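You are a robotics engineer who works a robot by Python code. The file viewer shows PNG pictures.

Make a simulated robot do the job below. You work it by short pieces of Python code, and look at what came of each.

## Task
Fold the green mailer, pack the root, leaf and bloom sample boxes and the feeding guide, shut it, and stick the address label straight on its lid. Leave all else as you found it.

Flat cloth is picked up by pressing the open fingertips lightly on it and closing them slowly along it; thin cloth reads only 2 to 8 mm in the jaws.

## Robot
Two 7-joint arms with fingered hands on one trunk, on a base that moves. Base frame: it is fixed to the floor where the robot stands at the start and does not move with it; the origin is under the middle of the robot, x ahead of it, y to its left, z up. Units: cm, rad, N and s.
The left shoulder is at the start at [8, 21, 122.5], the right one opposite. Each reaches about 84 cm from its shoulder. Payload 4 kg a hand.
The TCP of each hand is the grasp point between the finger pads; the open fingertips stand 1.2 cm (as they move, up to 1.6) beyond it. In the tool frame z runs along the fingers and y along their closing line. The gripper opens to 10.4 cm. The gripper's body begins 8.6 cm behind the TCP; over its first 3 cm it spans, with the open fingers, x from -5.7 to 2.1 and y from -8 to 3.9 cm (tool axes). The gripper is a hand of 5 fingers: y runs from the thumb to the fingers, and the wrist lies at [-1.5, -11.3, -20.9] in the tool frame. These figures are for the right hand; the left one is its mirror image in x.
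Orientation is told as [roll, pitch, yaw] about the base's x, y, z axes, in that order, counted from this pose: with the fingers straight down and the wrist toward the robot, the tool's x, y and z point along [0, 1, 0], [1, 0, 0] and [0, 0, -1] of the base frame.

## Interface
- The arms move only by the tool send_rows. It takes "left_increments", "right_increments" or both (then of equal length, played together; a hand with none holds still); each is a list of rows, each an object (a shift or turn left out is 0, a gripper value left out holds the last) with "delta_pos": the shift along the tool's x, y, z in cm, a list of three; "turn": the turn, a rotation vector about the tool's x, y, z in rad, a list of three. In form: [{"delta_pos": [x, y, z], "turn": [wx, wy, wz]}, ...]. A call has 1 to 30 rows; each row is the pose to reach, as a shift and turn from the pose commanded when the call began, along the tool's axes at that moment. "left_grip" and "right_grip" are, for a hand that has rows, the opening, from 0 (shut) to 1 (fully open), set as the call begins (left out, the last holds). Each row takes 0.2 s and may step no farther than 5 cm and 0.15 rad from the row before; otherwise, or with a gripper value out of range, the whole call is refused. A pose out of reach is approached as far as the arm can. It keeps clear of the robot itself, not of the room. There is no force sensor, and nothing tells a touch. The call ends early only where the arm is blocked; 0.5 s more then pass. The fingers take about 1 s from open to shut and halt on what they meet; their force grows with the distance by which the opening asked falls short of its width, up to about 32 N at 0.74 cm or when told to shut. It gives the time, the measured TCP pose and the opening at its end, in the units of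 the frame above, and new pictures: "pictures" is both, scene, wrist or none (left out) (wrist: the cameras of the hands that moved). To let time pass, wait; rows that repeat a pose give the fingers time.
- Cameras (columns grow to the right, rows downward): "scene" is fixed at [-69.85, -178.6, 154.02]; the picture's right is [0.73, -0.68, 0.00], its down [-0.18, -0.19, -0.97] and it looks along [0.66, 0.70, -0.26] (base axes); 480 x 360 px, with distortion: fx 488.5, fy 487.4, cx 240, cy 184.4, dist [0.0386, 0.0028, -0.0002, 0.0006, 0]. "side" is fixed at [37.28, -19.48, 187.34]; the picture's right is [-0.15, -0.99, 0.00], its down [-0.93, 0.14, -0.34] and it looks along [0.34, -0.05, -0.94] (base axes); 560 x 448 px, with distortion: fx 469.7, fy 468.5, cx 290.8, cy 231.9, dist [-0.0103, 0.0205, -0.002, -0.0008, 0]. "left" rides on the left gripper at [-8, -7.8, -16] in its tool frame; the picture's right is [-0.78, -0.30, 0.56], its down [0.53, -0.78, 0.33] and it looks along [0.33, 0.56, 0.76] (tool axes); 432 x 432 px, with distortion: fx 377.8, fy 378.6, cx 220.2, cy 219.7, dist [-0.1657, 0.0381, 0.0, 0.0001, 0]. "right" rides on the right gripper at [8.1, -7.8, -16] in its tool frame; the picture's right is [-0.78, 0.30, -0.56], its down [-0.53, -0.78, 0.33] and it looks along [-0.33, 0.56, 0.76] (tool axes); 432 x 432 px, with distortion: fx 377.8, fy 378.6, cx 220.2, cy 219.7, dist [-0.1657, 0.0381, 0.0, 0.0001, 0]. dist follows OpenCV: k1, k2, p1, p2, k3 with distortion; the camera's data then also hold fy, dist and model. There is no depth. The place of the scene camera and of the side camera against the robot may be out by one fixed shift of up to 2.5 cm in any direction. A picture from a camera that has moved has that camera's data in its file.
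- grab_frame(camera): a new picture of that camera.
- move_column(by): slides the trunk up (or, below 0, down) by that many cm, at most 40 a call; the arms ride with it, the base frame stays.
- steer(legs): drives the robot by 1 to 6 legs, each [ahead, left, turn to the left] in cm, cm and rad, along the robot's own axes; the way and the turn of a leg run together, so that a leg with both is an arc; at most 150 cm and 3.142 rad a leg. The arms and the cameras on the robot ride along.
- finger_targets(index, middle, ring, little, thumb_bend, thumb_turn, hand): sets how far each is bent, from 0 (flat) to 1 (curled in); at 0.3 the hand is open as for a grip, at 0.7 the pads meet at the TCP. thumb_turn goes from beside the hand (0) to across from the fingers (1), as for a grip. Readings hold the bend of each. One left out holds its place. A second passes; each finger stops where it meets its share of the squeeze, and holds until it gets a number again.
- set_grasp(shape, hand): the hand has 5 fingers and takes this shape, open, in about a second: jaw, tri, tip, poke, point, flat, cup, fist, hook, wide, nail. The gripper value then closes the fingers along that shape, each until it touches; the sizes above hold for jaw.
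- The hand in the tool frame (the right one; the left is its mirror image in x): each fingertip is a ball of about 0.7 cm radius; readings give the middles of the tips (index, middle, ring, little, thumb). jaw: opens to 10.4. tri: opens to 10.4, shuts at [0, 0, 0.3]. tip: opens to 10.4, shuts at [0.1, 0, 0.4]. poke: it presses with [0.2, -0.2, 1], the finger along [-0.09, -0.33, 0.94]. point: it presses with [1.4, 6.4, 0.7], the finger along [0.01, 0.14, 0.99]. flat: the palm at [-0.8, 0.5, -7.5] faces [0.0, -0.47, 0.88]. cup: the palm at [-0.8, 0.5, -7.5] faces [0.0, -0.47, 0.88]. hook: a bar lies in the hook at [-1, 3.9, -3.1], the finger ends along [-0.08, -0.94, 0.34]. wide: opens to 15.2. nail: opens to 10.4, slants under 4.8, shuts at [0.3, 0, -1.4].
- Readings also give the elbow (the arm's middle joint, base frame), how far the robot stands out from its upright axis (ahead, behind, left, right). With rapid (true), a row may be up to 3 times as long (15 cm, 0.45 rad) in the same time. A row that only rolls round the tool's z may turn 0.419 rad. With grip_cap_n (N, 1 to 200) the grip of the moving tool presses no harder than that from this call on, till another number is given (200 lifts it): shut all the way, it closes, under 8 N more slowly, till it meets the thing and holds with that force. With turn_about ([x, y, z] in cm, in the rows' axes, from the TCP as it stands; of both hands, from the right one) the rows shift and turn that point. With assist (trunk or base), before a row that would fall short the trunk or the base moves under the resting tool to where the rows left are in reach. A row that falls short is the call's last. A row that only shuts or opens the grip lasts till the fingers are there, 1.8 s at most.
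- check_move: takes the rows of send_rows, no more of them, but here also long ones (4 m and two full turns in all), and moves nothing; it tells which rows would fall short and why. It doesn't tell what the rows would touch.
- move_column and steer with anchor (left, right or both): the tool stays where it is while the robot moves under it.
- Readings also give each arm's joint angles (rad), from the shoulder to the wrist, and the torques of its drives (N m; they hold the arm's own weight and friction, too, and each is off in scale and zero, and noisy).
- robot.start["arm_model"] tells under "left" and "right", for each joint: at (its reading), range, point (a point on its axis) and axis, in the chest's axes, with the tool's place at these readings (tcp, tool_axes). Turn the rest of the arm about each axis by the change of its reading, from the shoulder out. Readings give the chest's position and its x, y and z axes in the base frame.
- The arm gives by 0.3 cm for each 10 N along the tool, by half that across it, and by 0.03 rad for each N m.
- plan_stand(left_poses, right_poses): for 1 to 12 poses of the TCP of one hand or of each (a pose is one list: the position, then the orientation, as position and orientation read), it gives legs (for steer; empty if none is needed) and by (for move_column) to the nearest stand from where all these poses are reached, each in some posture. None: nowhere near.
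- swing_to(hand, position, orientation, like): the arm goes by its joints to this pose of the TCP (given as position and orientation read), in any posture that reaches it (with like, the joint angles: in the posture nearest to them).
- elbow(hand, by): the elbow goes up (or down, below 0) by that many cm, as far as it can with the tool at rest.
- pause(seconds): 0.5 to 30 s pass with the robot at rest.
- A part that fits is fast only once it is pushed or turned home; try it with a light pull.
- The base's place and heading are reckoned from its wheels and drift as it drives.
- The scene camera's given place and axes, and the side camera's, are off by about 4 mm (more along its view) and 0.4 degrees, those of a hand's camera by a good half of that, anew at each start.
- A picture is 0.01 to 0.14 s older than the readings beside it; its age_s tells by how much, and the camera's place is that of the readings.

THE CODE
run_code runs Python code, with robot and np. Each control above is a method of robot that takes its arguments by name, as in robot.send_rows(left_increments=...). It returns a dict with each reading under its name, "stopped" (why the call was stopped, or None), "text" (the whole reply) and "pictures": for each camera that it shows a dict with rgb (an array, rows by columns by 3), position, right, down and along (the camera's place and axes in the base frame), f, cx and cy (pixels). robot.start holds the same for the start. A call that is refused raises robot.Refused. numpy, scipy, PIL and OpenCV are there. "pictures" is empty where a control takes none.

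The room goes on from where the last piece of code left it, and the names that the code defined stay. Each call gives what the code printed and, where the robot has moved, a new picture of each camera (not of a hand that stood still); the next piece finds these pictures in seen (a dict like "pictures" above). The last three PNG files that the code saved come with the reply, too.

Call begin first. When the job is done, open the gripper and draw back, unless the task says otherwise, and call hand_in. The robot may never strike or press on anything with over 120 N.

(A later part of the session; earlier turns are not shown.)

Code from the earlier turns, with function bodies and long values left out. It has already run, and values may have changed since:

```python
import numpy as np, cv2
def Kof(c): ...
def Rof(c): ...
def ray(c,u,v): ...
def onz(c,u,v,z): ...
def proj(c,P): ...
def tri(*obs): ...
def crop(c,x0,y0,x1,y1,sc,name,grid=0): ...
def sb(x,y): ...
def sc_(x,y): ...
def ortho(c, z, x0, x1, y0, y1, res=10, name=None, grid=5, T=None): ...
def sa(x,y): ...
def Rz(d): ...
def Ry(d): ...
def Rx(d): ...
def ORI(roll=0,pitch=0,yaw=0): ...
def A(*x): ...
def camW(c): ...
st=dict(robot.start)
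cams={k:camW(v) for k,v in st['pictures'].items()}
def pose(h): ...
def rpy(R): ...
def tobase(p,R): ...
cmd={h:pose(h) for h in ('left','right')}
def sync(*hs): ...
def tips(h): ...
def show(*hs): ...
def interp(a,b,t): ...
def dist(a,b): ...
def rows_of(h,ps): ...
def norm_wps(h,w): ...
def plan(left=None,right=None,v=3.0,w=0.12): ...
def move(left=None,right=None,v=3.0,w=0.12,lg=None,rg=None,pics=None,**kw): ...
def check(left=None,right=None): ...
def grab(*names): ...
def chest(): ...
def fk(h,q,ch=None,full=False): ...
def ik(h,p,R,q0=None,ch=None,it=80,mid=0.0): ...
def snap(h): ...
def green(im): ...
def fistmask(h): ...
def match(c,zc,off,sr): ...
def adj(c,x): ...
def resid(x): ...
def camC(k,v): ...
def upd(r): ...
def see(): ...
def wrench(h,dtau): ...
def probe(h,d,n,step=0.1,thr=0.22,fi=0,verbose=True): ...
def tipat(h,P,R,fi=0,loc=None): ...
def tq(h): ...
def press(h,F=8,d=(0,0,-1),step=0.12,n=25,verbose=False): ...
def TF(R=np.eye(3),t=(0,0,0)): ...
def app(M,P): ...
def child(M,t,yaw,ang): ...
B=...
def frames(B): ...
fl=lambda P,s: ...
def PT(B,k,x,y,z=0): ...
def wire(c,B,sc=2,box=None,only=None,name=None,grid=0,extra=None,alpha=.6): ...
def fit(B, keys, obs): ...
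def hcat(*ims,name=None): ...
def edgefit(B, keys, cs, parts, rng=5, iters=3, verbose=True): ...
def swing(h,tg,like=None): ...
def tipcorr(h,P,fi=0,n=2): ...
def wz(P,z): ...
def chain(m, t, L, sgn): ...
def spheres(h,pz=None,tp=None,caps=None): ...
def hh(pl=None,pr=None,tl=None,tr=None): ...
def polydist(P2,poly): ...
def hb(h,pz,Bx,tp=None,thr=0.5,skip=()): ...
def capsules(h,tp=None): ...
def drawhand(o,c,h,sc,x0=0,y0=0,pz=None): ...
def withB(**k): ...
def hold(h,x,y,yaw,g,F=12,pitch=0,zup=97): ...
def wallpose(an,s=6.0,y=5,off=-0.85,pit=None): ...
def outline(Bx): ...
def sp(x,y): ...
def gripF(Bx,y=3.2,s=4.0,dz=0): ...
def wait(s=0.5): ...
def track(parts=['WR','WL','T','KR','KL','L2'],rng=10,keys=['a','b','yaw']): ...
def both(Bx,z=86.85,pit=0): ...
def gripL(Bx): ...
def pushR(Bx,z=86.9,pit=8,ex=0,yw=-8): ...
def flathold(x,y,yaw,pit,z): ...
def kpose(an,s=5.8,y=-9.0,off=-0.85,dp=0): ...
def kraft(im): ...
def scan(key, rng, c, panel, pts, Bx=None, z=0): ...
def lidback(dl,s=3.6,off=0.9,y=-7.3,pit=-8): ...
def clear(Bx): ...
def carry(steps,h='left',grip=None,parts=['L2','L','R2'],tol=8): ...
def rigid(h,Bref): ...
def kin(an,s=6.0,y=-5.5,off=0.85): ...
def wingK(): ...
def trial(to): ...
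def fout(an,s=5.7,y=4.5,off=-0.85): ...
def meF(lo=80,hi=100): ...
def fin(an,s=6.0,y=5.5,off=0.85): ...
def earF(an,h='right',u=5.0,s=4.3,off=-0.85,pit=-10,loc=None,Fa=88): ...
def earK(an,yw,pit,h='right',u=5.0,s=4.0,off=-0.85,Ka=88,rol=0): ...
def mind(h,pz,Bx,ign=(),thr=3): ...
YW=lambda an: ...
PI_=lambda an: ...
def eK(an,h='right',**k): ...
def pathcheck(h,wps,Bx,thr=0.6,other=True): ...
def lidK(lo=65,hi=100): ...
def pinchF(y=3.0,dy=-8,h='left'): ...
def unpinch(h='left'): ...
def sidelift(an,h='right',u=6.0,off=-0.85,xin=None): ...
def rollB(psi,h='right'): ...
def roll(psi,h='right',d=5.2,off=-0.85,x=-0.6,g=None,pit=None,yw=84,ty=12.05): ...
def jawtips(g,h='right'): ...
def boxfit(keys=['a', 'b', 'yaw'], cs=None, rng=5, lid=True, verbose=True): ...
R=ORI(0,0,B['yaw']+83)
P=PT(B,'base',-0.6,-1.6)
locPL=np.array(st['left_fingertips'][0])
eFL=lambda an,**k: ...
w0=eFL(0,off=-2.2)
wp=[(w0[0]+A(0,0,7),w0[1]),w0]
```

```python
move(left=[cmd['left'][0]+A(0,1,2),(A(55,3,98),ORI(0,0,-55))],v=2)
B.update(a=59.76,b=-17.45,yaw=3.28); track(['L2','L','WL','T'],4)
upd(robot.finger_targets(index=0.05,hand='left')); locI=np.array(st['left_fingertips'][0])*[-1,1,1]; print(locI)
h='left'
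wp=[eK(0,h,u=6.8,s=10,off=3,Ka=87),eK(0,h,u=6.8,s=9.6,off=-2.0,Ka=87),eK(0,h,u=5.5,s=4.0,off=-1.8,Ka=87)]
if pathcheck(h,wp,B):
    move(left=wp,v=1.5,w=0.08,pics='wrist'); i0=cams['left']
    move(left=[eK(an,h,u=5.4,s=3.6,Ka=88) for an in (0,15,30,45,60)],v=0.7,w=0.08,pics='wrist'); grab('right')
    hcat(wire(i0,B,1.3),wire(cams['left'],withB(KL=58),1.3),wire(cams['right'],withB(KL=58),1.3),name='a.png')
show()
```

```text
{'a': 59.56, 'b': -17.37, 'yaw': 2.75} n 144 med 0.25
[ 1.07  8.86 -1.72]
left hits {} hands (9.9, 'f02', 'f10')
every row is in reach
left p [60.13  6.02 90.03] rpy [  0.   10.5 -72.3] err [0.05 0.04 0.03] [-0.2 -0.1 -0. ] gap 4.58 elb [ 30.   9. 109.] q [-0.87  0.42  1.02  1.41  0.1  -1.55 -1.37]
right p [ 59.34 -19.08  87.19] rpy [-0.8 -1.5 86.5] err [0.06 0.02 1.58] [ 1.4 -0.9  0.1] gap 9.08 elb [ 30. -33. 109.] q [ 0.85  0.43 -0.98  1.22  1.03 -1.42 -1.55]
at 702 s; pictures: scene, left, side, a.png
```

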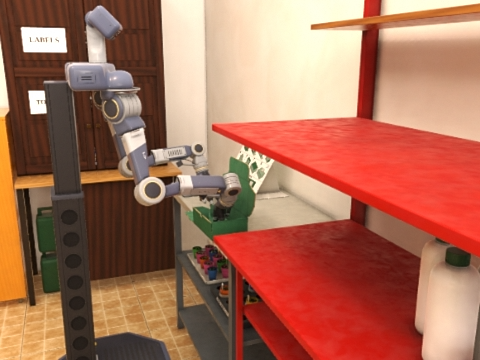

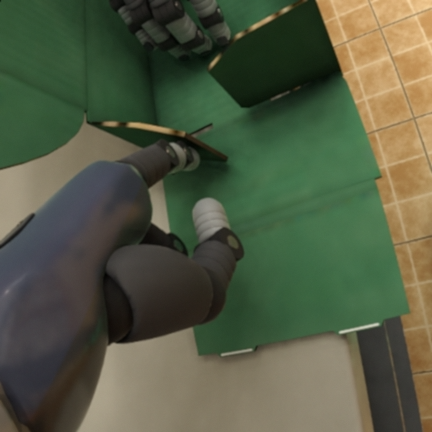

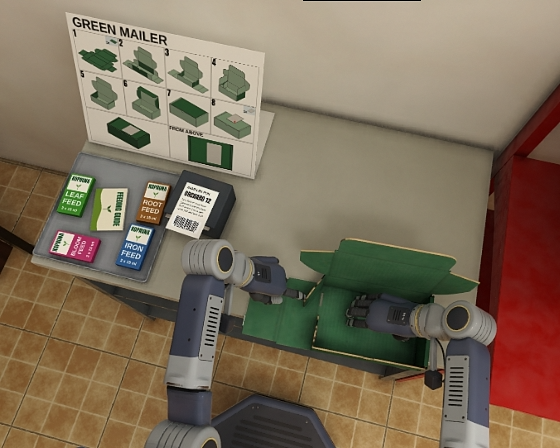

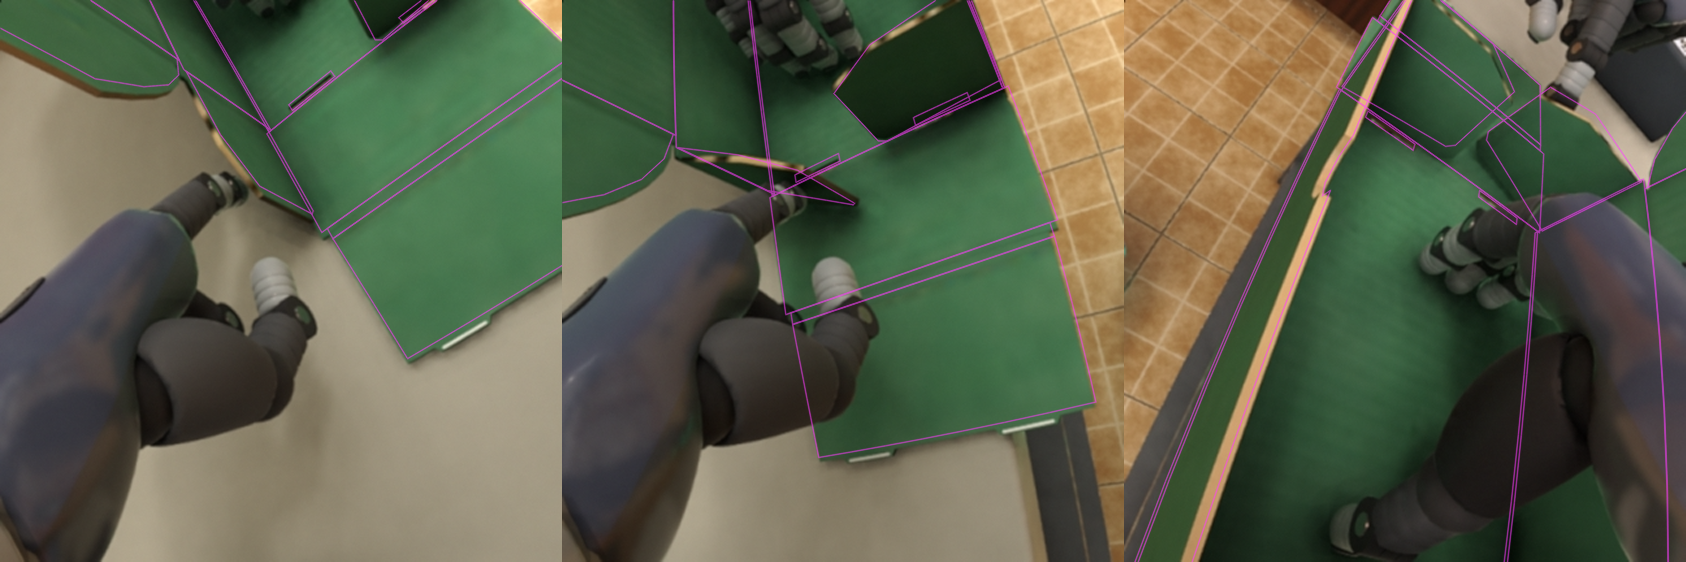

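```python
h='left'
move(left=[eK(an,h,u=5.3,s=3.6,Ka=88) for an in (75,90,105,118,130)],v=0.7,w=0.08)
move(left=[eK(an,h,u=5.3,s=3.6) for an in (115,95,80)]+[eK(70,h,off=-2.5)],v=0.8,w=0.08,pics='wrist'); wait(.5); grab('right','left')
B['KL']=84; print(scan('KL',np.arange(70,100,.5),cams['left'],'KL',[(1,-6.95),(4.2,-6.75),(6.6,-5.45)]),scan('FL',np.arange(70,100,.5),cams['left'],'FL',[(3,6.85),(4.2,6.75),(6.6,5.45)]))
i1=wire(cams['left'],B,1.5)
move(left=[cmd['left'][0]+A(0,0,5),(A(50,4,98),ORI(0,0,-45))],v=2.5)
move(right=cmd['right'][0]+A(0,0,2.6),v=0.6); move(right=cmd['right'],rg=0.55)
P=PT(B,'base',-0.6,-4.3); print(hb('right',(wz(P,87.2),cmd['right'][1]),B)); move(right=wz(P,88.1)); press('right',22,step=0.2); track(['L2','L','WL','T'],4)
upd(robot.finger_targets(index=0.0,hand='left')); locI=np.array(st['left_fingertips'][0])*[-1,1,1]
p,R=sidelift(0,h,off=-1.7); print(p+R@(locI*[-1,1,1]))
wp=[(p+A(-5,2,10),ORI(0,-25,-30)),(p+A(-4,2,0),R),(p,R)]
pathcheck(h,wp,B); print(check(left=wp+[sidelift(45,h),sidelift(92,h)]))
hcat(i1,name='a.png');
```

```text
(84.1, 0.46) (82.9, 0.36)
{'base:f02': -0.3, 'base:f12': -0.3, 'base:f22': 0.1, 'base:t2': -0.3}
right pressed [-1.3  0.2 25.7] steps 10 tips z [87.28 87.26 87.63 88.79 87.29] cmd [ 59.16 -21.69  86.  ]
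{'a': 59.57, 'b': -17.34, 'yaw': 2.79} n 166 med 0.26
[52.65 -0.66 84.6 ]
left hits {'L:f01': 0.3, 'L:f02': 0.4, 'L1:f01': 0.5, 'L1:f02': 0.6} hands (14.0, 'f02', 'f00')
every row is in reach
every row is in reach
left fingertips at the last pose, as now bent (base frame): [[48.7, -26.8, 92.4], [43.0, -17.3, 93.0], [44.0, -16.0, 93.3], [44.7, -15.1, 93.8], [44.0, -22.3, 91.0]]
at 728 s; pictures: scene, right, left, side, a.png
```

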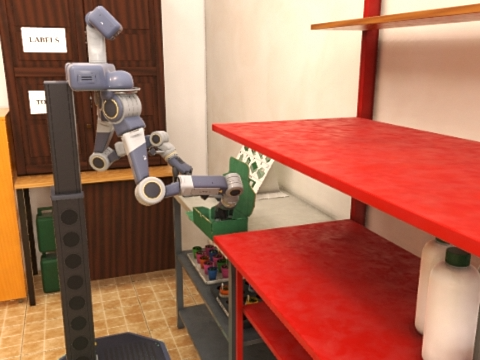

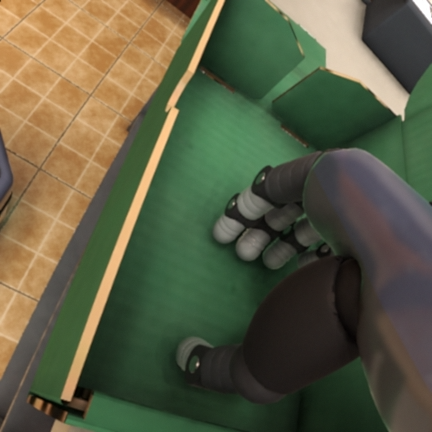

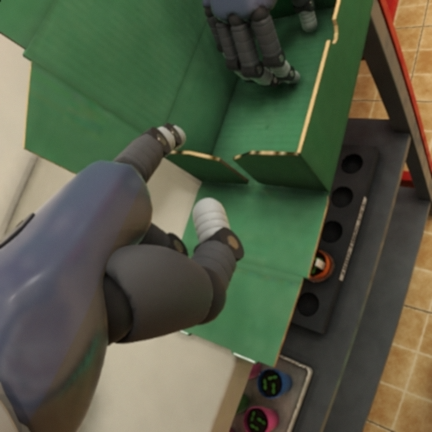

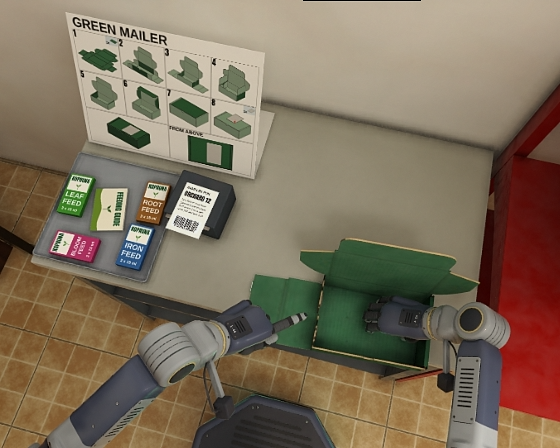

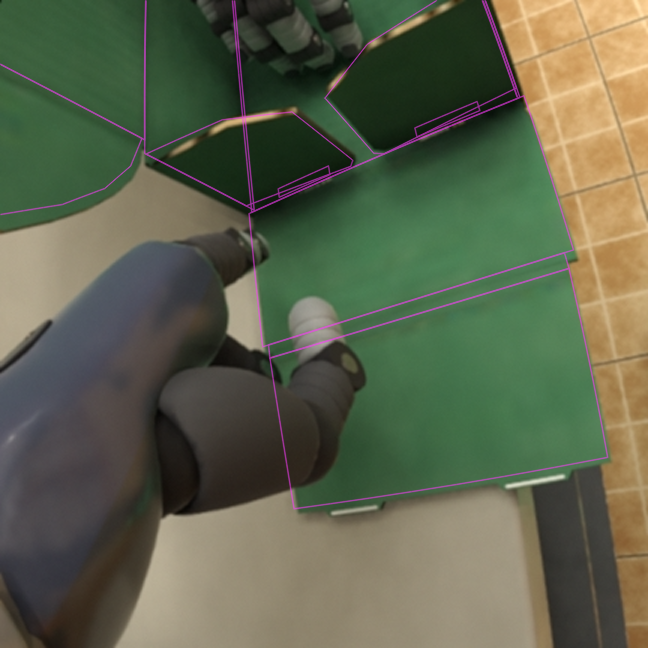

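```python
h='left'
ok=move(left=wp[:2],v=2.5); ok=ok and move(left=wp[2],v=1); print(tips('left')[0])
if ok:
    ok=move(left=[sidelift(an,h) for an in list(range(0,91,10))+[92]],v=0.7,w=0.06,pics='wrist'); grab('right'); i1=wire(cams['right'],withB(L=90,FL=90,KL=90),1.3)
    move(left=[sidelift(an,h,xin=-3.6) for an in (80,65,50)]+[sidelift(42,h,xin=-3.6,off=-1.5)],v=0.7,w=0.06); wait(.5)
    move(left=[sidelift(42,h,xin=-10,off=-2.5),(A(48,8,97),ORI(0,-5,-40))],v=2,pics='wrist'); grab('side','right')
    B['L']=57; edgefit(B,['L'],[cams['side']],['L2'],10,3); track(['WL','T','WR'],4)
    hcat(i1,wire(cams['side'],B,2.3,(230,190,480,420)),wire(cams['left'],B,1.3),name='a.png')
show()
```

```text
[52.6  -0.68 84.81]
{'L': 57.18} n 44 med 0.34
{'a': 59.58, 'b': -17.38, 'yaw': 2.99} n 124 med 0.25
left p [47.87  7.88 97.11] rpy [  0.1  -5.3 -40. ] err [-0.13 -0.12  0.11] [-0.2 -0.3 -0. ] gap 5.1 elb [ 19.  40. 116.] q [-1.39 -0.75  0.73  2.17  0.37 -0.83  0.15]
right p [ 59.27 -21.49  87.46] rpy [-0.4 -0.4 86.3] err [0.1  0.2  1.46] [ 0.4 -0.4 -0.1] gap 5.39 elb [ 30. -34. 109.] q [ 0.89  0.45 -0.96  1.21  1.02 -1.47 -1.58]
at 743 s; pictures: scene, left, side, a.png
```

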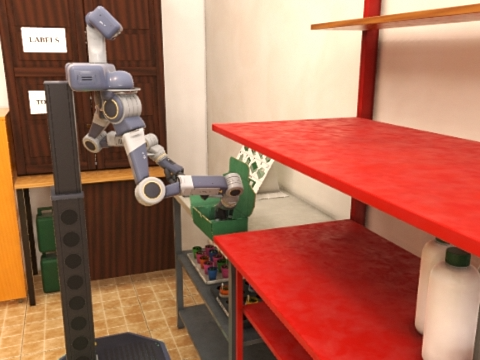

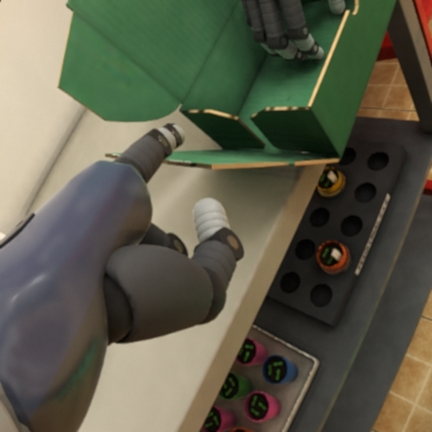

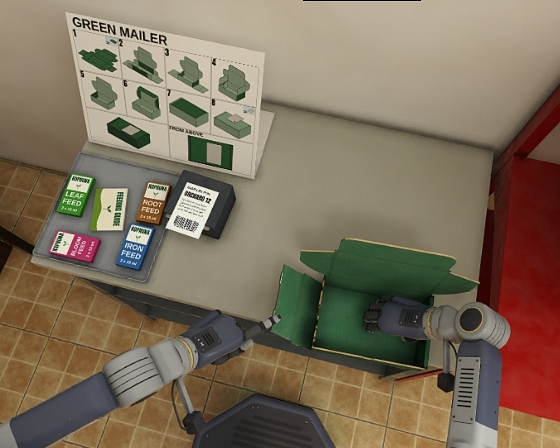

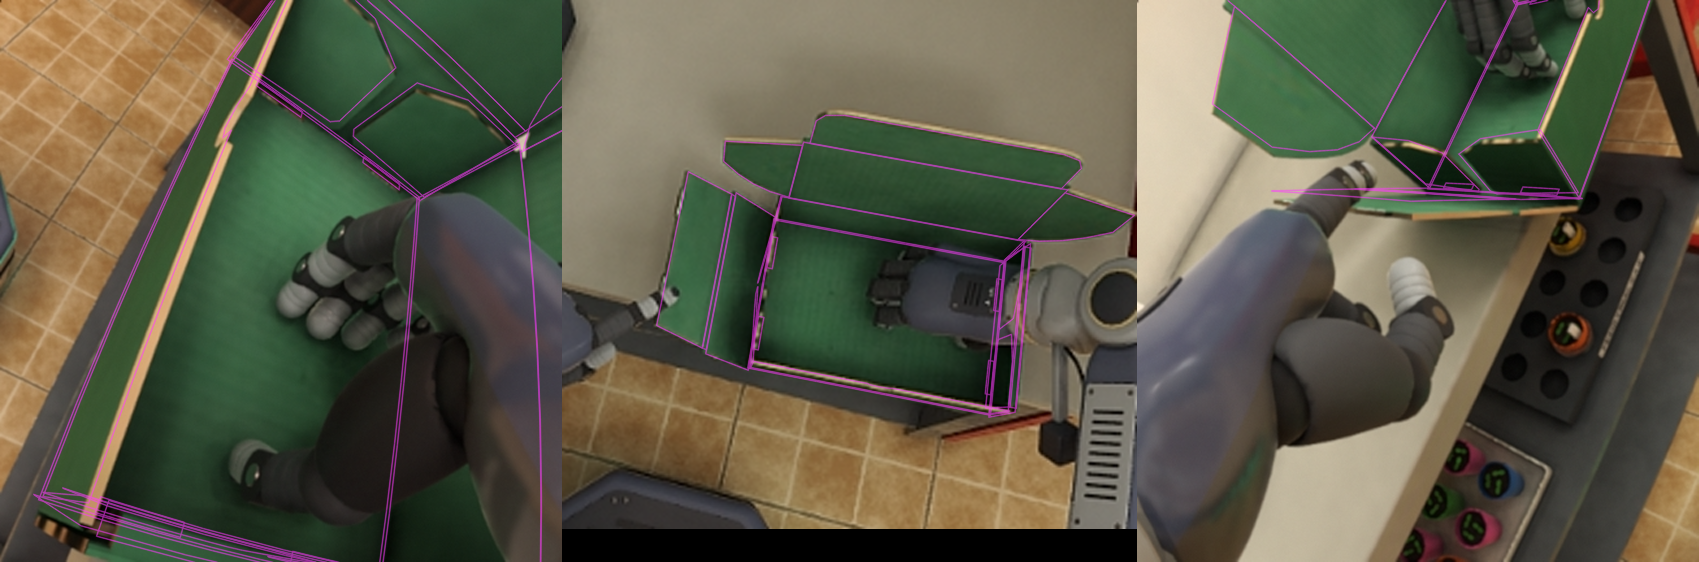

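```python
h='left'
upd(robot.set_grasp(shape='jaw',hand='left')); move(left=cmd['left'],lg=0.45,grip_cap_n=200)
w0,_=roll(57,h,off=-3.0,g=0.45,pit=-18); w0=(w0[0]+A(0,0,0.8),w0[1])
wp=[(A(52,7,105),ORI(0,-10,-62)),(w0[0]+A(0,0,5),w0[1]),w0]
print([hh(roll(psi,h,d=5.0)[0],pose('right'),jawtips(roll(psi,h,d=5.0)[1],h)) for psi in (180,200,220,240)])
if pathcheck(h,wp,B):
    move(left=wp,v=2,w=0.1)
    ok=move(left=[roll(psi,h,g=0.45,pit=-20,off=np.interp(psi,[57,90],[-2.0,-0.85]),d=5.0)[0] for psi in (65,75,90,105,120,135)],v=0.7,w=0.06)
    ims=[]
    for psi in (150,165,180,195,210):
        if not ok: break
        w_,g=roll(psi,h,d=5.0)
        if psi<200: g=0.52; w_,_=roll(psi,h,d=5.0,g=g,pit=-20 if psi<175 else None)
        ok=move(left=[w_,w_],lg=g,v=0.7,w=0.06,pics='wrist')
        if psi in (180,210): grab('right'); ims+=[wire(cams['right'],rollB(psi,h),1.05),wire(cams['left'],rollB(psi,h),1.05)]
        print(psi,g,pose(h)[0]-cmd[h][0],st['left_finger_gap'])
    hcat(*ims,name='a.png')
```

```text
[(4.0, 'f02', 'f00'), (2.7, 'f11', 'f10'), (1.8, 'f11', 'f10'), (2.1, 'f11', 'f10')]
left hits {'L2:f02': -0.2, 'L2:f01': -0.5, 'L2:f11': -0.6, 'L2:f12': -0.2, 'L2:f21': -0.2, 'L2:f22': -0.1} hands (17.6, 'f11', 'f10')
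every row is in reach
150 0.52 [-0.1  -0.06  0.06] 5.6
165 0.52 [-0.08 -0.16  0.12] 5.41
180 0.52 [ 0.03 -0.    0.22] 5.41
195 0.52 [-0.1   0.08  0.17] 5.42
210 0.47912848056123003 [ 0.13 -0.28  0.73] 5.2
at 761 s; pictures: scene, left, side, a.png
```

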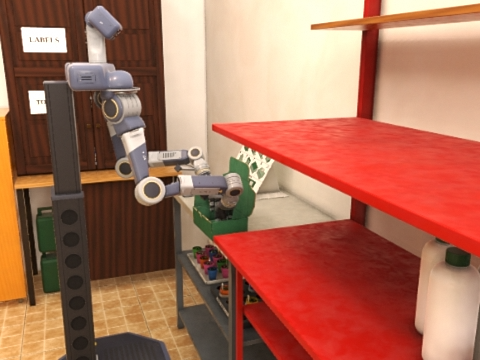

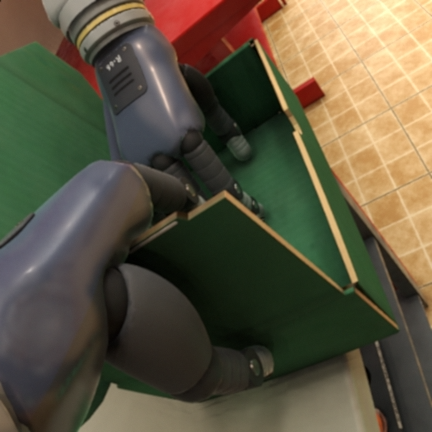

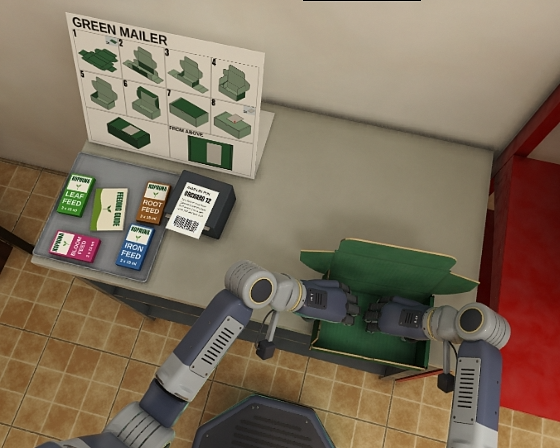

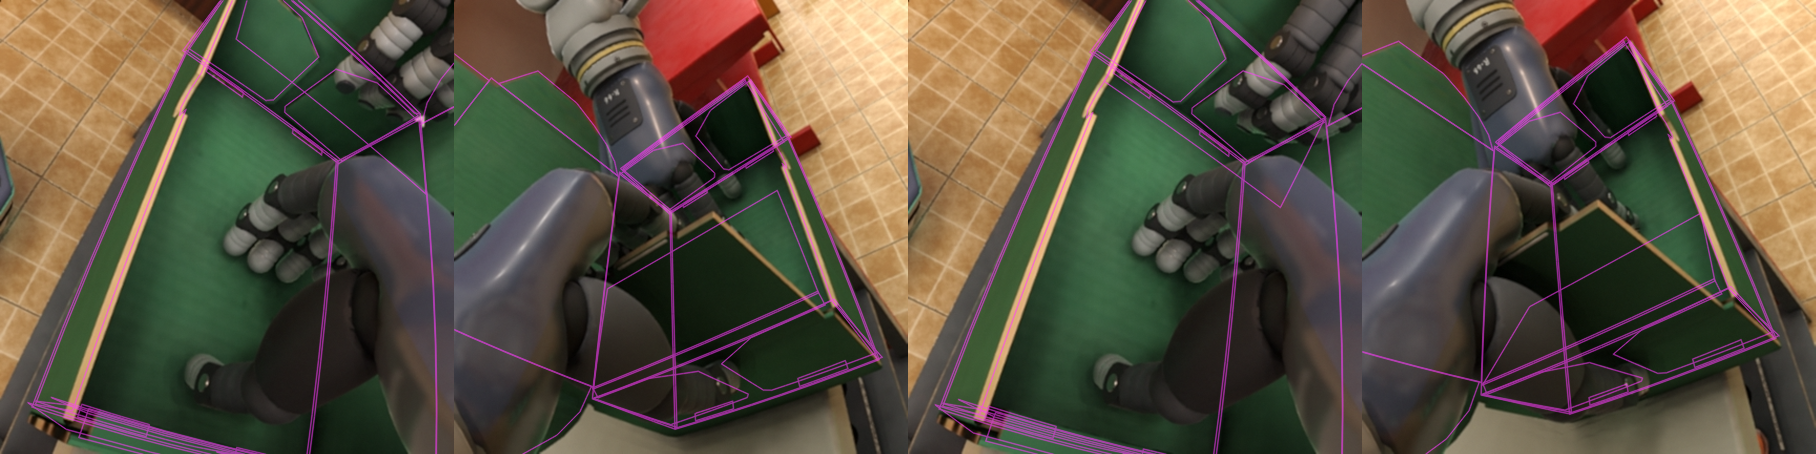

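```python
h='left'
move(left=[cmd[h][0]+A(0,0,2),cmd[h][0]+A(0,0.5,6)],v=1,lg=0.75); move(left=[cmd[h][0]+A(0,2,7)],v=1.2); wait()
move(left=(A(50,9,103),ORI(0,-5,-45)),v=2.5,pics='wrist'); grab('side','right'); track(['WL','T','WR'],4)
B.update(L=57,L1=0,L2=0,FL=84,KL=84)
hcat(wire(cams['side'],B,2.5,(230,190,480,420)),wire(cams['left'],B,1.35),wire(cams['right'],B,1.35),name='a.png');
```

```text
{'a': 59.58, 'b': -17.39, 'yaw': 3.0} n 123 med 0.24
at 767 s; pictures: scene, left, side, a.png
```

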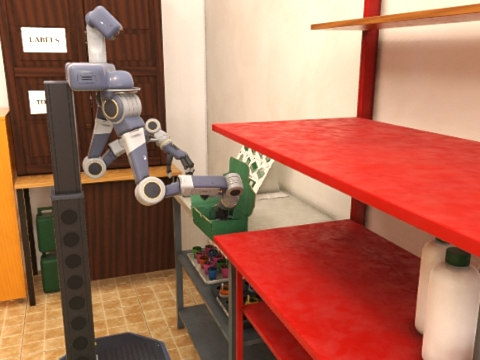

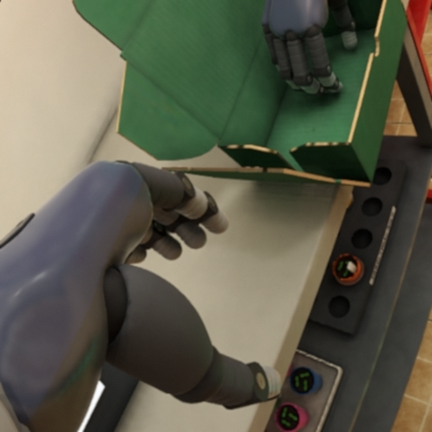

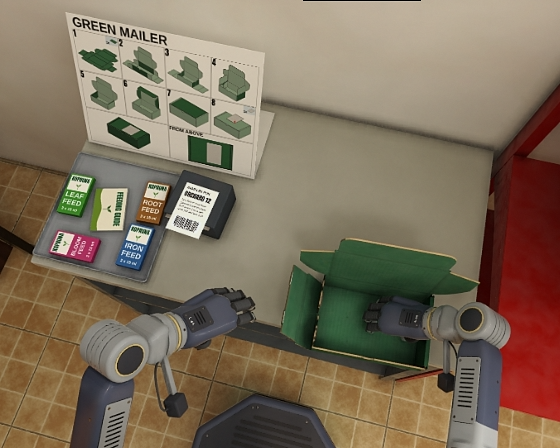

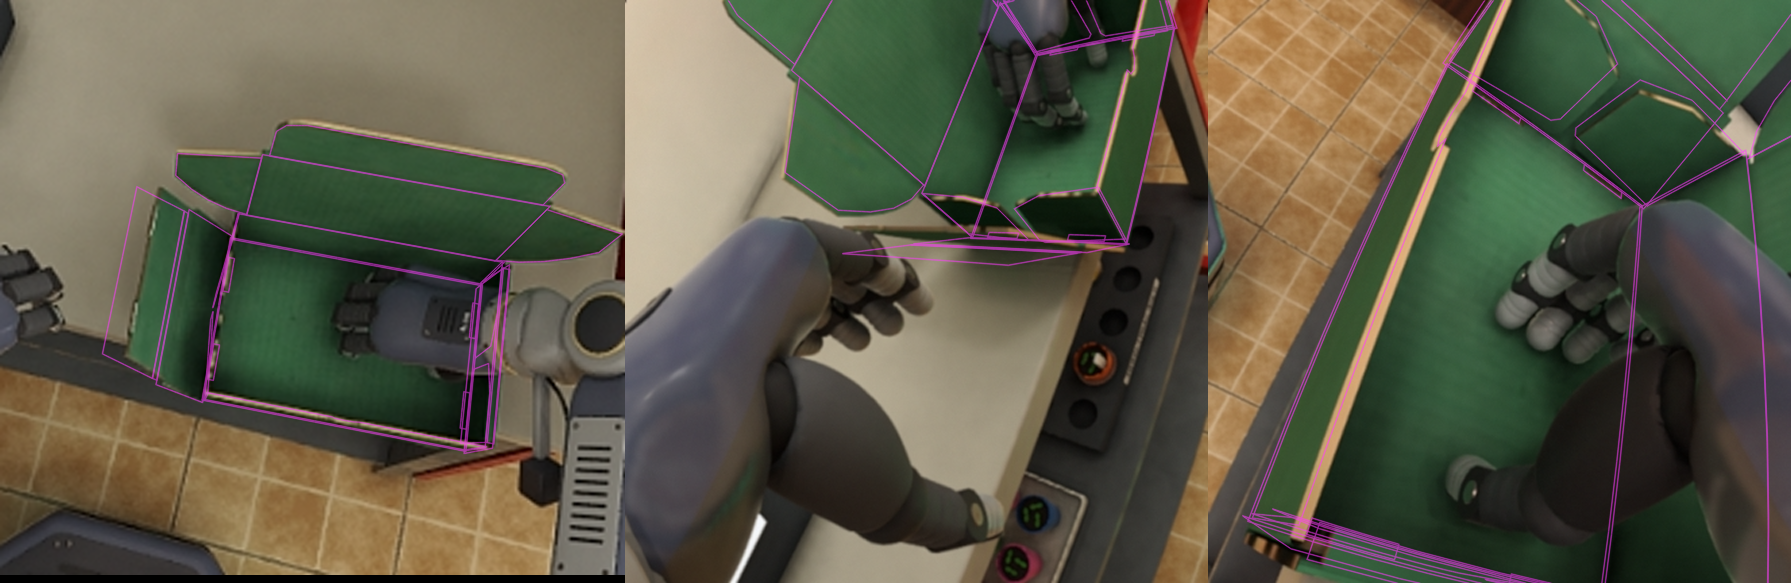

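```python
h='left'; B.update(L=58,L1=8,L2=8)
move(left=cmd[h],lg=0.45)
w0,_=roll(57,h,off=-3.0,g=0.45,pit=-18)
wp=[(w0[0]+A(0,2,7),w0[1]),(w0[0]+A(0,2,0),w0[1]),w0]
if pathcheck(h,wp,B):
    move(left=wp,v=2,w=0.1,pics='wrist'); i0=cams[h]
    ok=move(left=[roll(psi,h,g=0.45,pit=-20,off=np.interp(psi,[57,90],[-2.0,-0.85]),d=4.7)[0] for psi in (65,75,90,105)],v=0.7,w=0.06,pics='wrist'); i1=cams[h]
    ok=move(left=[roll(psi,h,g=0.45,pit=-20,d=4.8)[0] for psi in (120,135)],v=0.7,w=0.06,pics='wrist')
    hcat(i0['rgb'],i1['rgb'],wire(cams[h],rollB(135,h),1),name='a.png')
```

```text
left hits {} hands (17.4, 'f11', 'f10')
every row is in reach
at 777 s; pictures: scene, left, side, a.png
```

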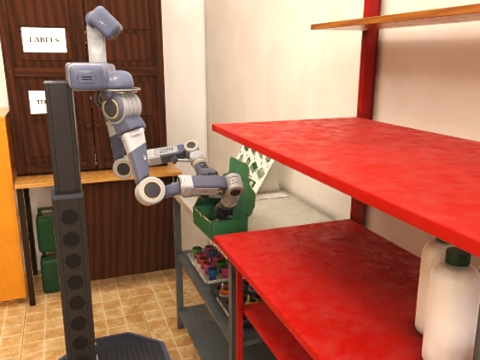

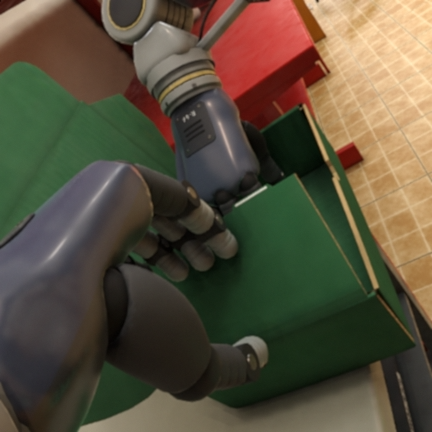

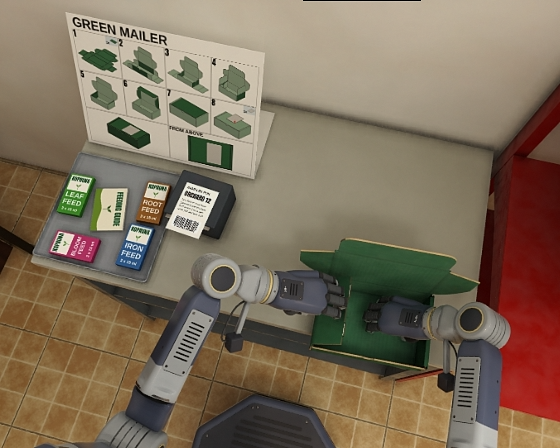

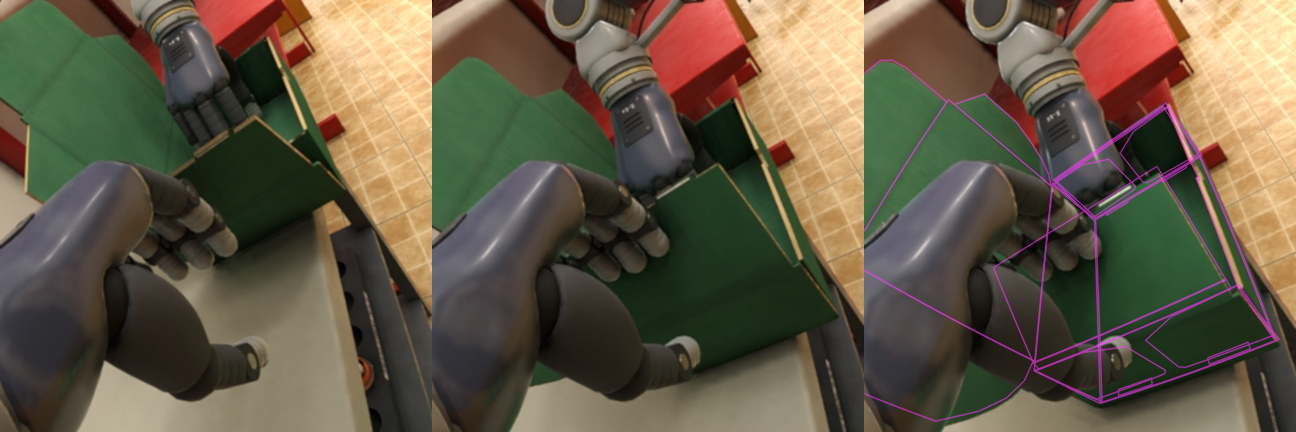

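```python
h='left'; ims=[]
for psi in (150,165,180,195,210,225,240,255):
    w_,g=roll(psi,h,d=5.0)
    if psi<200: g=0.52; w_,_=roll(psi,h,d=5.0,g=g,pit=-20 if psi<175 else None)
    ok=move(left=[w_,w_],lg=g,v=0.7,w=0.06,pics='wrist'); e=pose(h)[0]-cmd[h][0]
    if psi in (195,255): grab('right'); ims+=[cams['right']['rgb'],cams['left']['rgb']]
    print(psi,round(g,2),e,st['left_finger_gap'])
    if not ok or e[2]>0.55: break
hcat(*ims,name='a.png');
```

```text
150 0.52 [ 0.1  -0.08  0.18] 5.58
165 0.52 [-0.12 -0.13  0.16] 5.4
180 0.52 [-0.14 -0.02  0.14] 5.4
195 0.52 [-0.13 -0.08  0.17] 5.39
210 0.48 [-0.09  0.22  0.31] 4.32
225 0.42 [-0.1  -0.02  0.13] 4.08
240 0.33 [-0.11  0.14  0.3 ] 3.16
255 0.22 [0.   0.29 0.7 ] 2.35
at 785 s; pictures: scene, left, side, a.png
```

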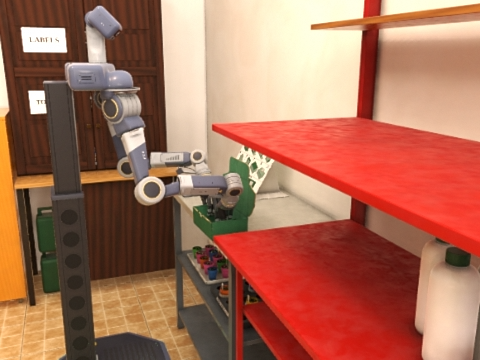

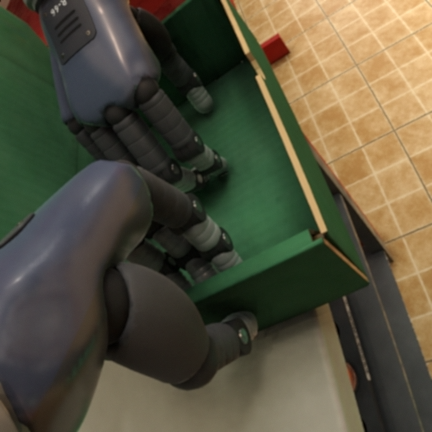

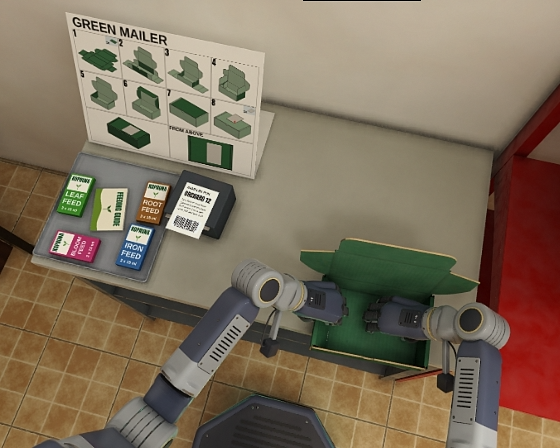

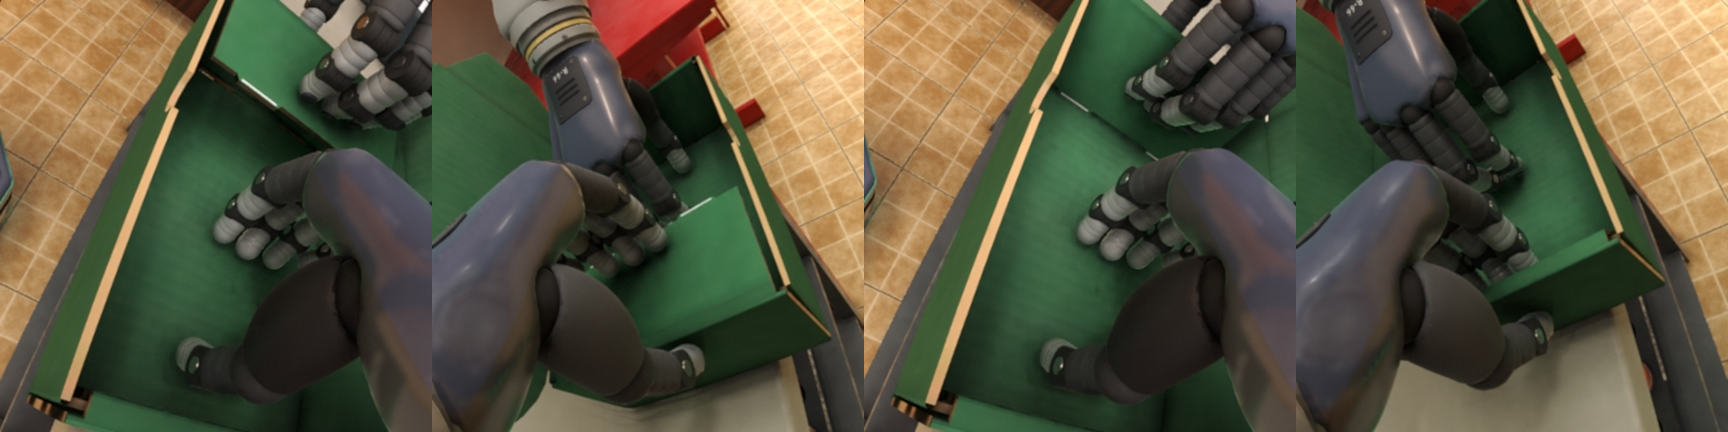

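```python
h='left'; w_,g=roll(268,h,d=5.0); zc=pose(h)[0][2]-0.25
move(left=(wz(w_[0],zc),w_[1]),v=0.4); move(left=cmd[h],lg=0.0); wait(1); ims=[]
for i in range(5):
    grab('right'); e=pose(h)[0]-cmd[h][0]; print(e,st['left_finger_gap']); ims.append(crop(cams['right'],130,20,330,220,1.8,None))
    if st['left_finger_gap']<1.35 or e[2]<-0.45: break
    move(left=cmd[h][0]+A(0,0,0.3),v=0.3); wait()
hcat(*ims,name='a.png');
```

```text
[-0.13  0.22  0.13] 1.68
[-0.05  0.23 -0.1 ] 0.96
at 791 s; pictures: scene, left, side, a.png
```

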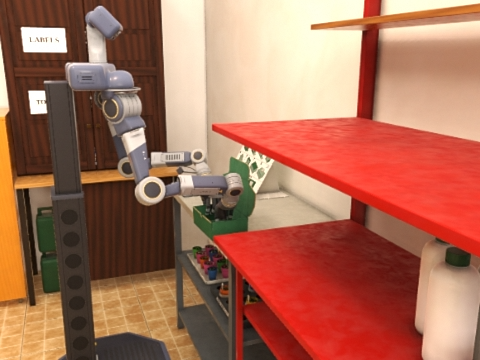

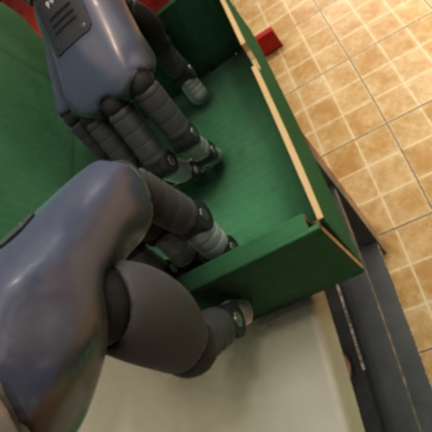

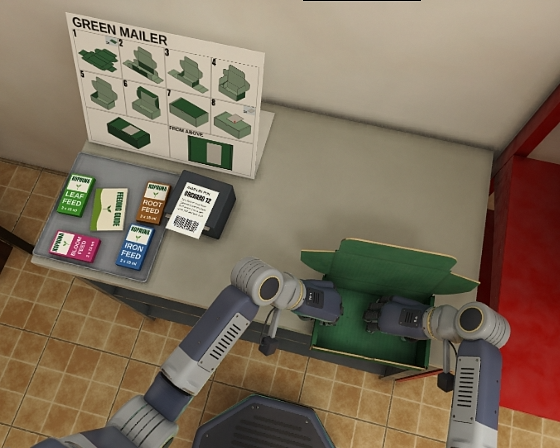

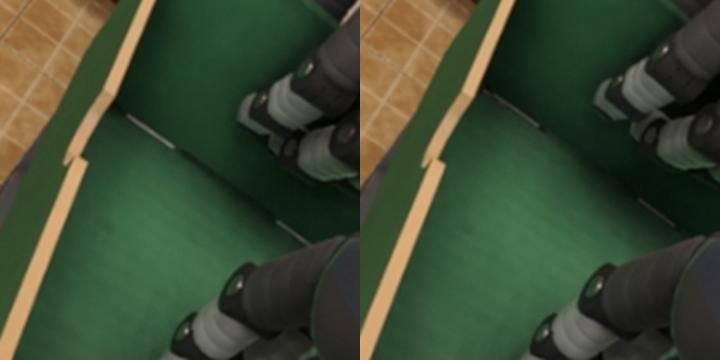

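```python
h='left'
move(left=cmd[h][0]+A(0,0.1,-0.55),v=0.3); wait(); print(pose(h)[0]-cmd[h][0],st['left_finger_gap'])
move(left=cmd[h][0]+A(0,0,0.3),v=0.3); move(left=cmd[h],lg=0.4); wait(1)
move(left=cmd[h][0]+A(0,0,9),v=1.5); move(left=(A(52,2,103),ORI(0,-5,-50)),v=2.5,pics='wrist'); wait(1); grab('right'); i1=cams['right']
move(right=[cmd['right'][0]+A(0,0,2),cmd['right'][0]+A(-1.5,0.5,3),cmd['right'][0]+A(-1.5,0.5,13)],v=1.2)
move(right=(A(48,-30,104),ORI(0,0,35)),v=2.5,pics='wrist'); grab('side','left')
B.update(rollB(270,'left')); B['L']=87; track(['WL','T','WR'],4)
hcat(wire(cams['side'],B,2.5,(270,210,490,400)),crop(i1,100,0,380,280,1.7,None),wire(cams['left'],B,1.1),name='a.png');
```

```text
[-0.19  0.17  0.35] 0.93
{'a': 59.62, 'b': -17.45, 'yaw': 2.89} n 123 med 0.25
at 805 s; pictures: scene, right, left, side, a.png
```

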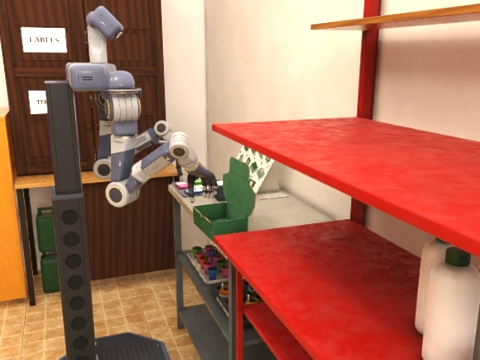

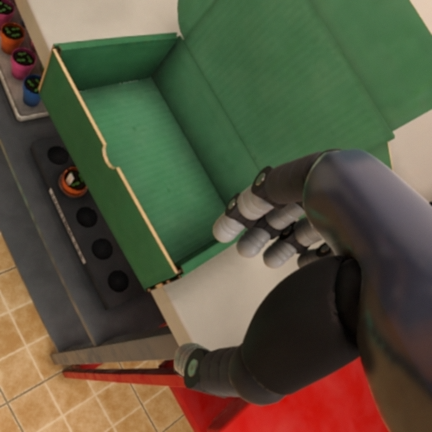

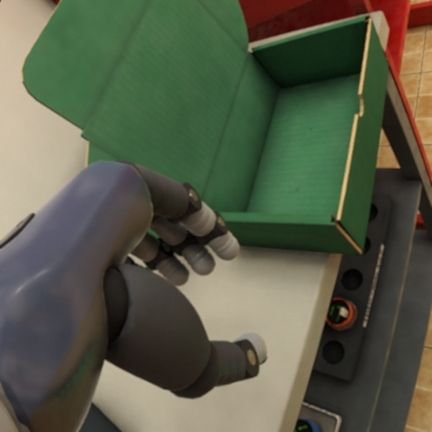

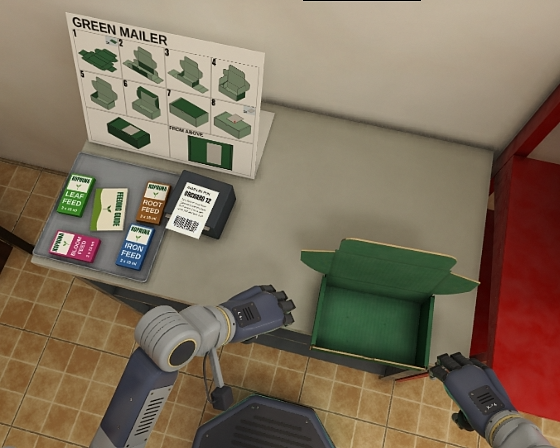

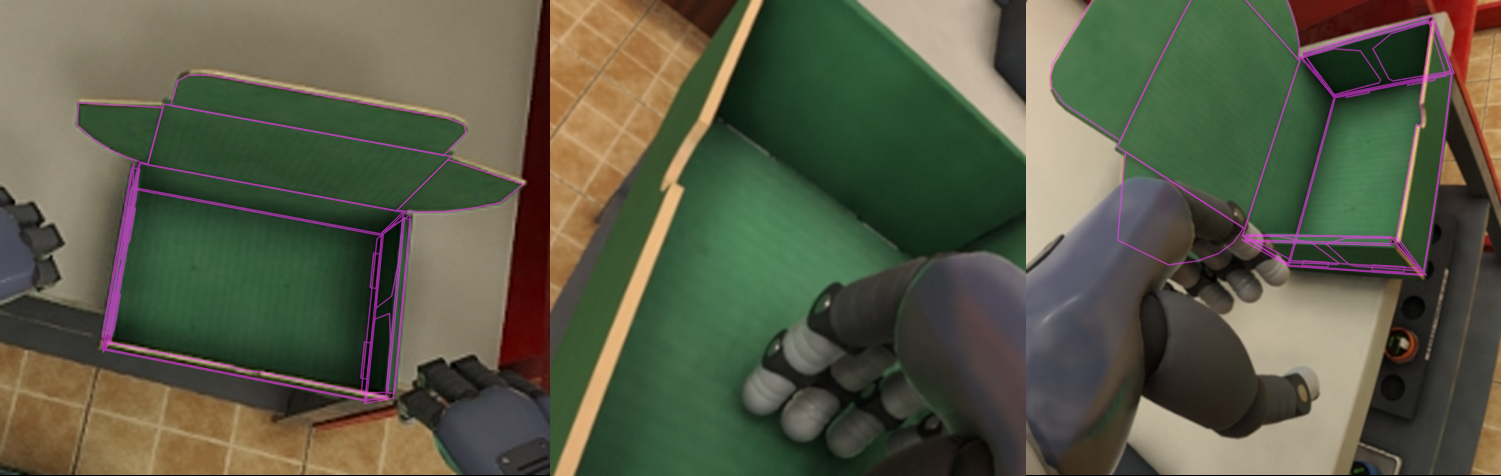

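```python
B['K']=86.5
move(left=(A(50,-6,101),ORI(0,0,-15)),lg=0.45)
pinchF(); track(['WL','T','WR'],6)
carry([(63,-12,2),(66,-6,0)],grip=rigid('left',B),parts=['WL','T','WR'])
unpinch(); move(left=(A(54,8,102),ORI(0,0,-35)),pics='wrist'); track(['WL','T','WR'],6)
hcat(wire(cams['side'],B,2.6,(220,170,460,380)),wire(cams['left'],B,1.3),name='a.png');
```

```text
{'a': 59.77, 'b': -17.43, 'yaw': 2.81} n 124 med 0.48
{'a': 62.45, 'b': -12.85, 'yaw': -3.11} n 125 med 0.48
{'printer': 16.2, 'shelf': 12.0, 'card': 19.7}
{'a': 65.75, 'b': -6.23, 'yaw': -1.38} n 125 med 0.46
{'printer': 10.0, 'shelf': 18.5, 'card': 13.7}
{'a': 65.35, 'b': -6.2, 'yaw': -1.14} n 124 med 0.25
at 824 s; pictures: scene, left, side, a.png
```

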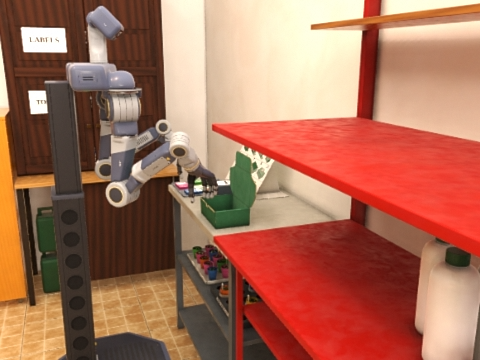

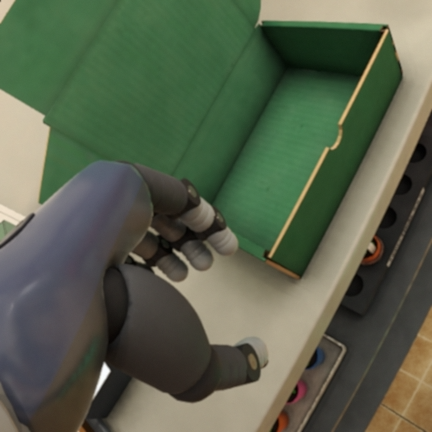

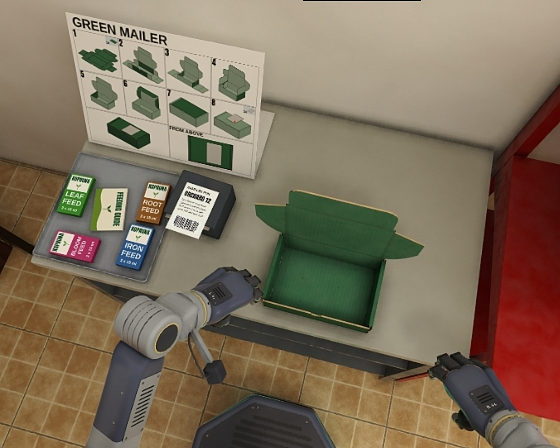

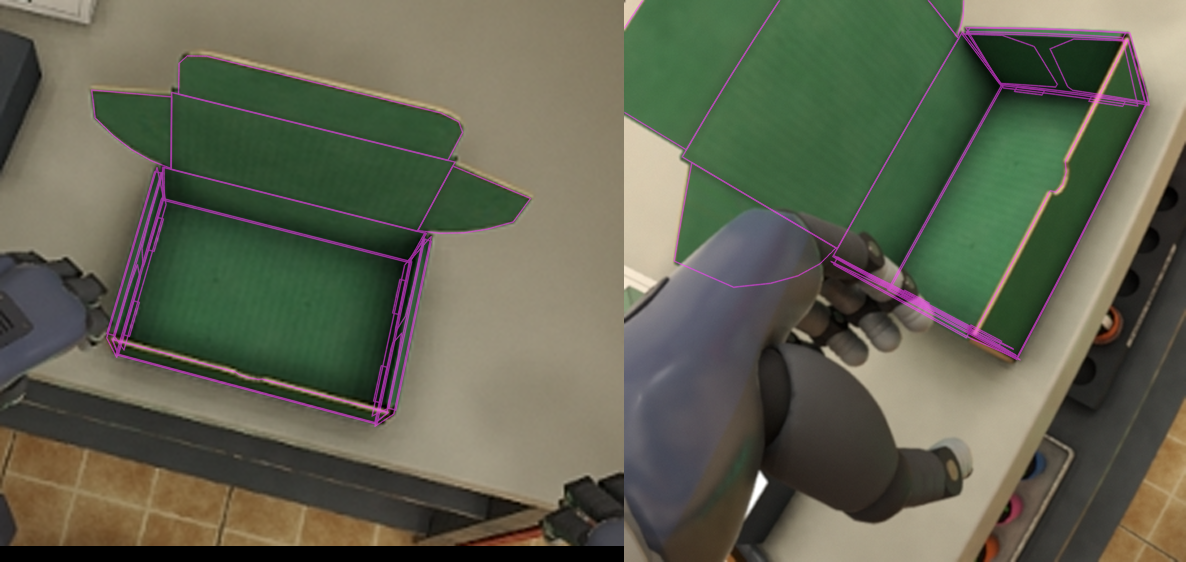

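```python
def tpose(D,T,s=3.9,y=-4.0,lead=8,yw=0):
    Bx=withB(D=D,T=T); P=PT(Bx,'T',s,y,0); be=Bx['K']+D+T-90
    return (P,ORI(0,-be-lead,B['yaw']+yw)),Bx
hp=(wz(PT(B,'base',-1.0,4.4),87.3),ORI(0,0,B['yaw']-72)); print(hb('left',hp,B,jawtips(.55,'left')))
TP=[(0,0,14),(-5,25,10),(-15,50,8),(-27,80,6),(-40,108,6)]
q=[.4,.3,-.4,1.8,.2,-1.5,0]
for D,T,ld in TP:
    w_,Bx=tpose(D,T,lead=ld); q,e,el,mg=ik('right',*w_,q0=q); print(D,T,w_[0],hb('right',w_,Bx,jawtips(0),thr=.2),hh(hp,w_,jawtips(.55,'left'),jawtips(0)),round(e,2),el,round(mg,2))
w0=tpose(0,0,lead=14)[0]
print(check(right=[(A(56,-22,116),ORI(0,-15,15)),(w0[0]+A(-1,0,5),w0[1]),w0]+[tpose(D,T,lead=ld)[0] for D,T,ld in TP[1:]]))
```

```text
{'base:f02': -0.2, 'base:f12': -0.2, 'base:f22': 0.2, 'base:t2': -0.1}
0 0 [ 73.86 -10.37 111.15] {'T:f02': -0.0, 'T:f12': -0.0, 'T:f22': -0.0, 'T:f32': -0.1, 'T:t2': -0.2} (13.7, 'wrist', 'cam') 0.0 [ 39.57 -25.29 111.13] 0.55
-5 25 [ 73.71 -10.37 110.87] {'T:f02': -0.1, 'T:f12': -0.1, 'T:f22': -0.0, 'T:f32': -0.0, 'T:t2': -0.1} (10.5, 'wrist', 'cam') 0.0 [ 33.31 -25.58 108.15] 0.8
-15 50 [ 75.12 -10.4  109.9 ] {'T:f02': -0.1, 'T:f12': -0.1, 'T:f22': -0.0, 'T:f32': 0.0, 'T:t2': -0.1} (7.3, 'wrist', 'cam') 0.0 [ 29.07 -25.21 107.  ] 0.85
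-27 80 [ 76.82 -10.43 107.91] {'T:f02': -0.1, 'T:f12': -0.1, 'T:f22': -0.0, 'T:f32': 0.0, 'T:t2': -0.1} (4.0, 'wrist', 'cam') 0.0 [ 26.35 -24.56 106.57] 1.06
-40 108 [ 78.76 -10.47 105.18] {'T:f02': -0.1, 'T:f12': -0.1, 'T:f22': -0.0, 'T:f32': 0.0, 'T:t2': -0.1} (1.7, 'palm', 'cam') 0.0 [ 29.14 -25.36 107.02] 0.61
every row is in reach
right fingertips at the last pose, as now bent (base frame): [[70.3, -40.2, 108.4], [69.6, -41.7, 108.4], [68.6, -43.1, 108.6], [67.0, -44.0, 109.1], [67.7, -39.7, 101.6]]
at 824 s; pictures: scene, side
```

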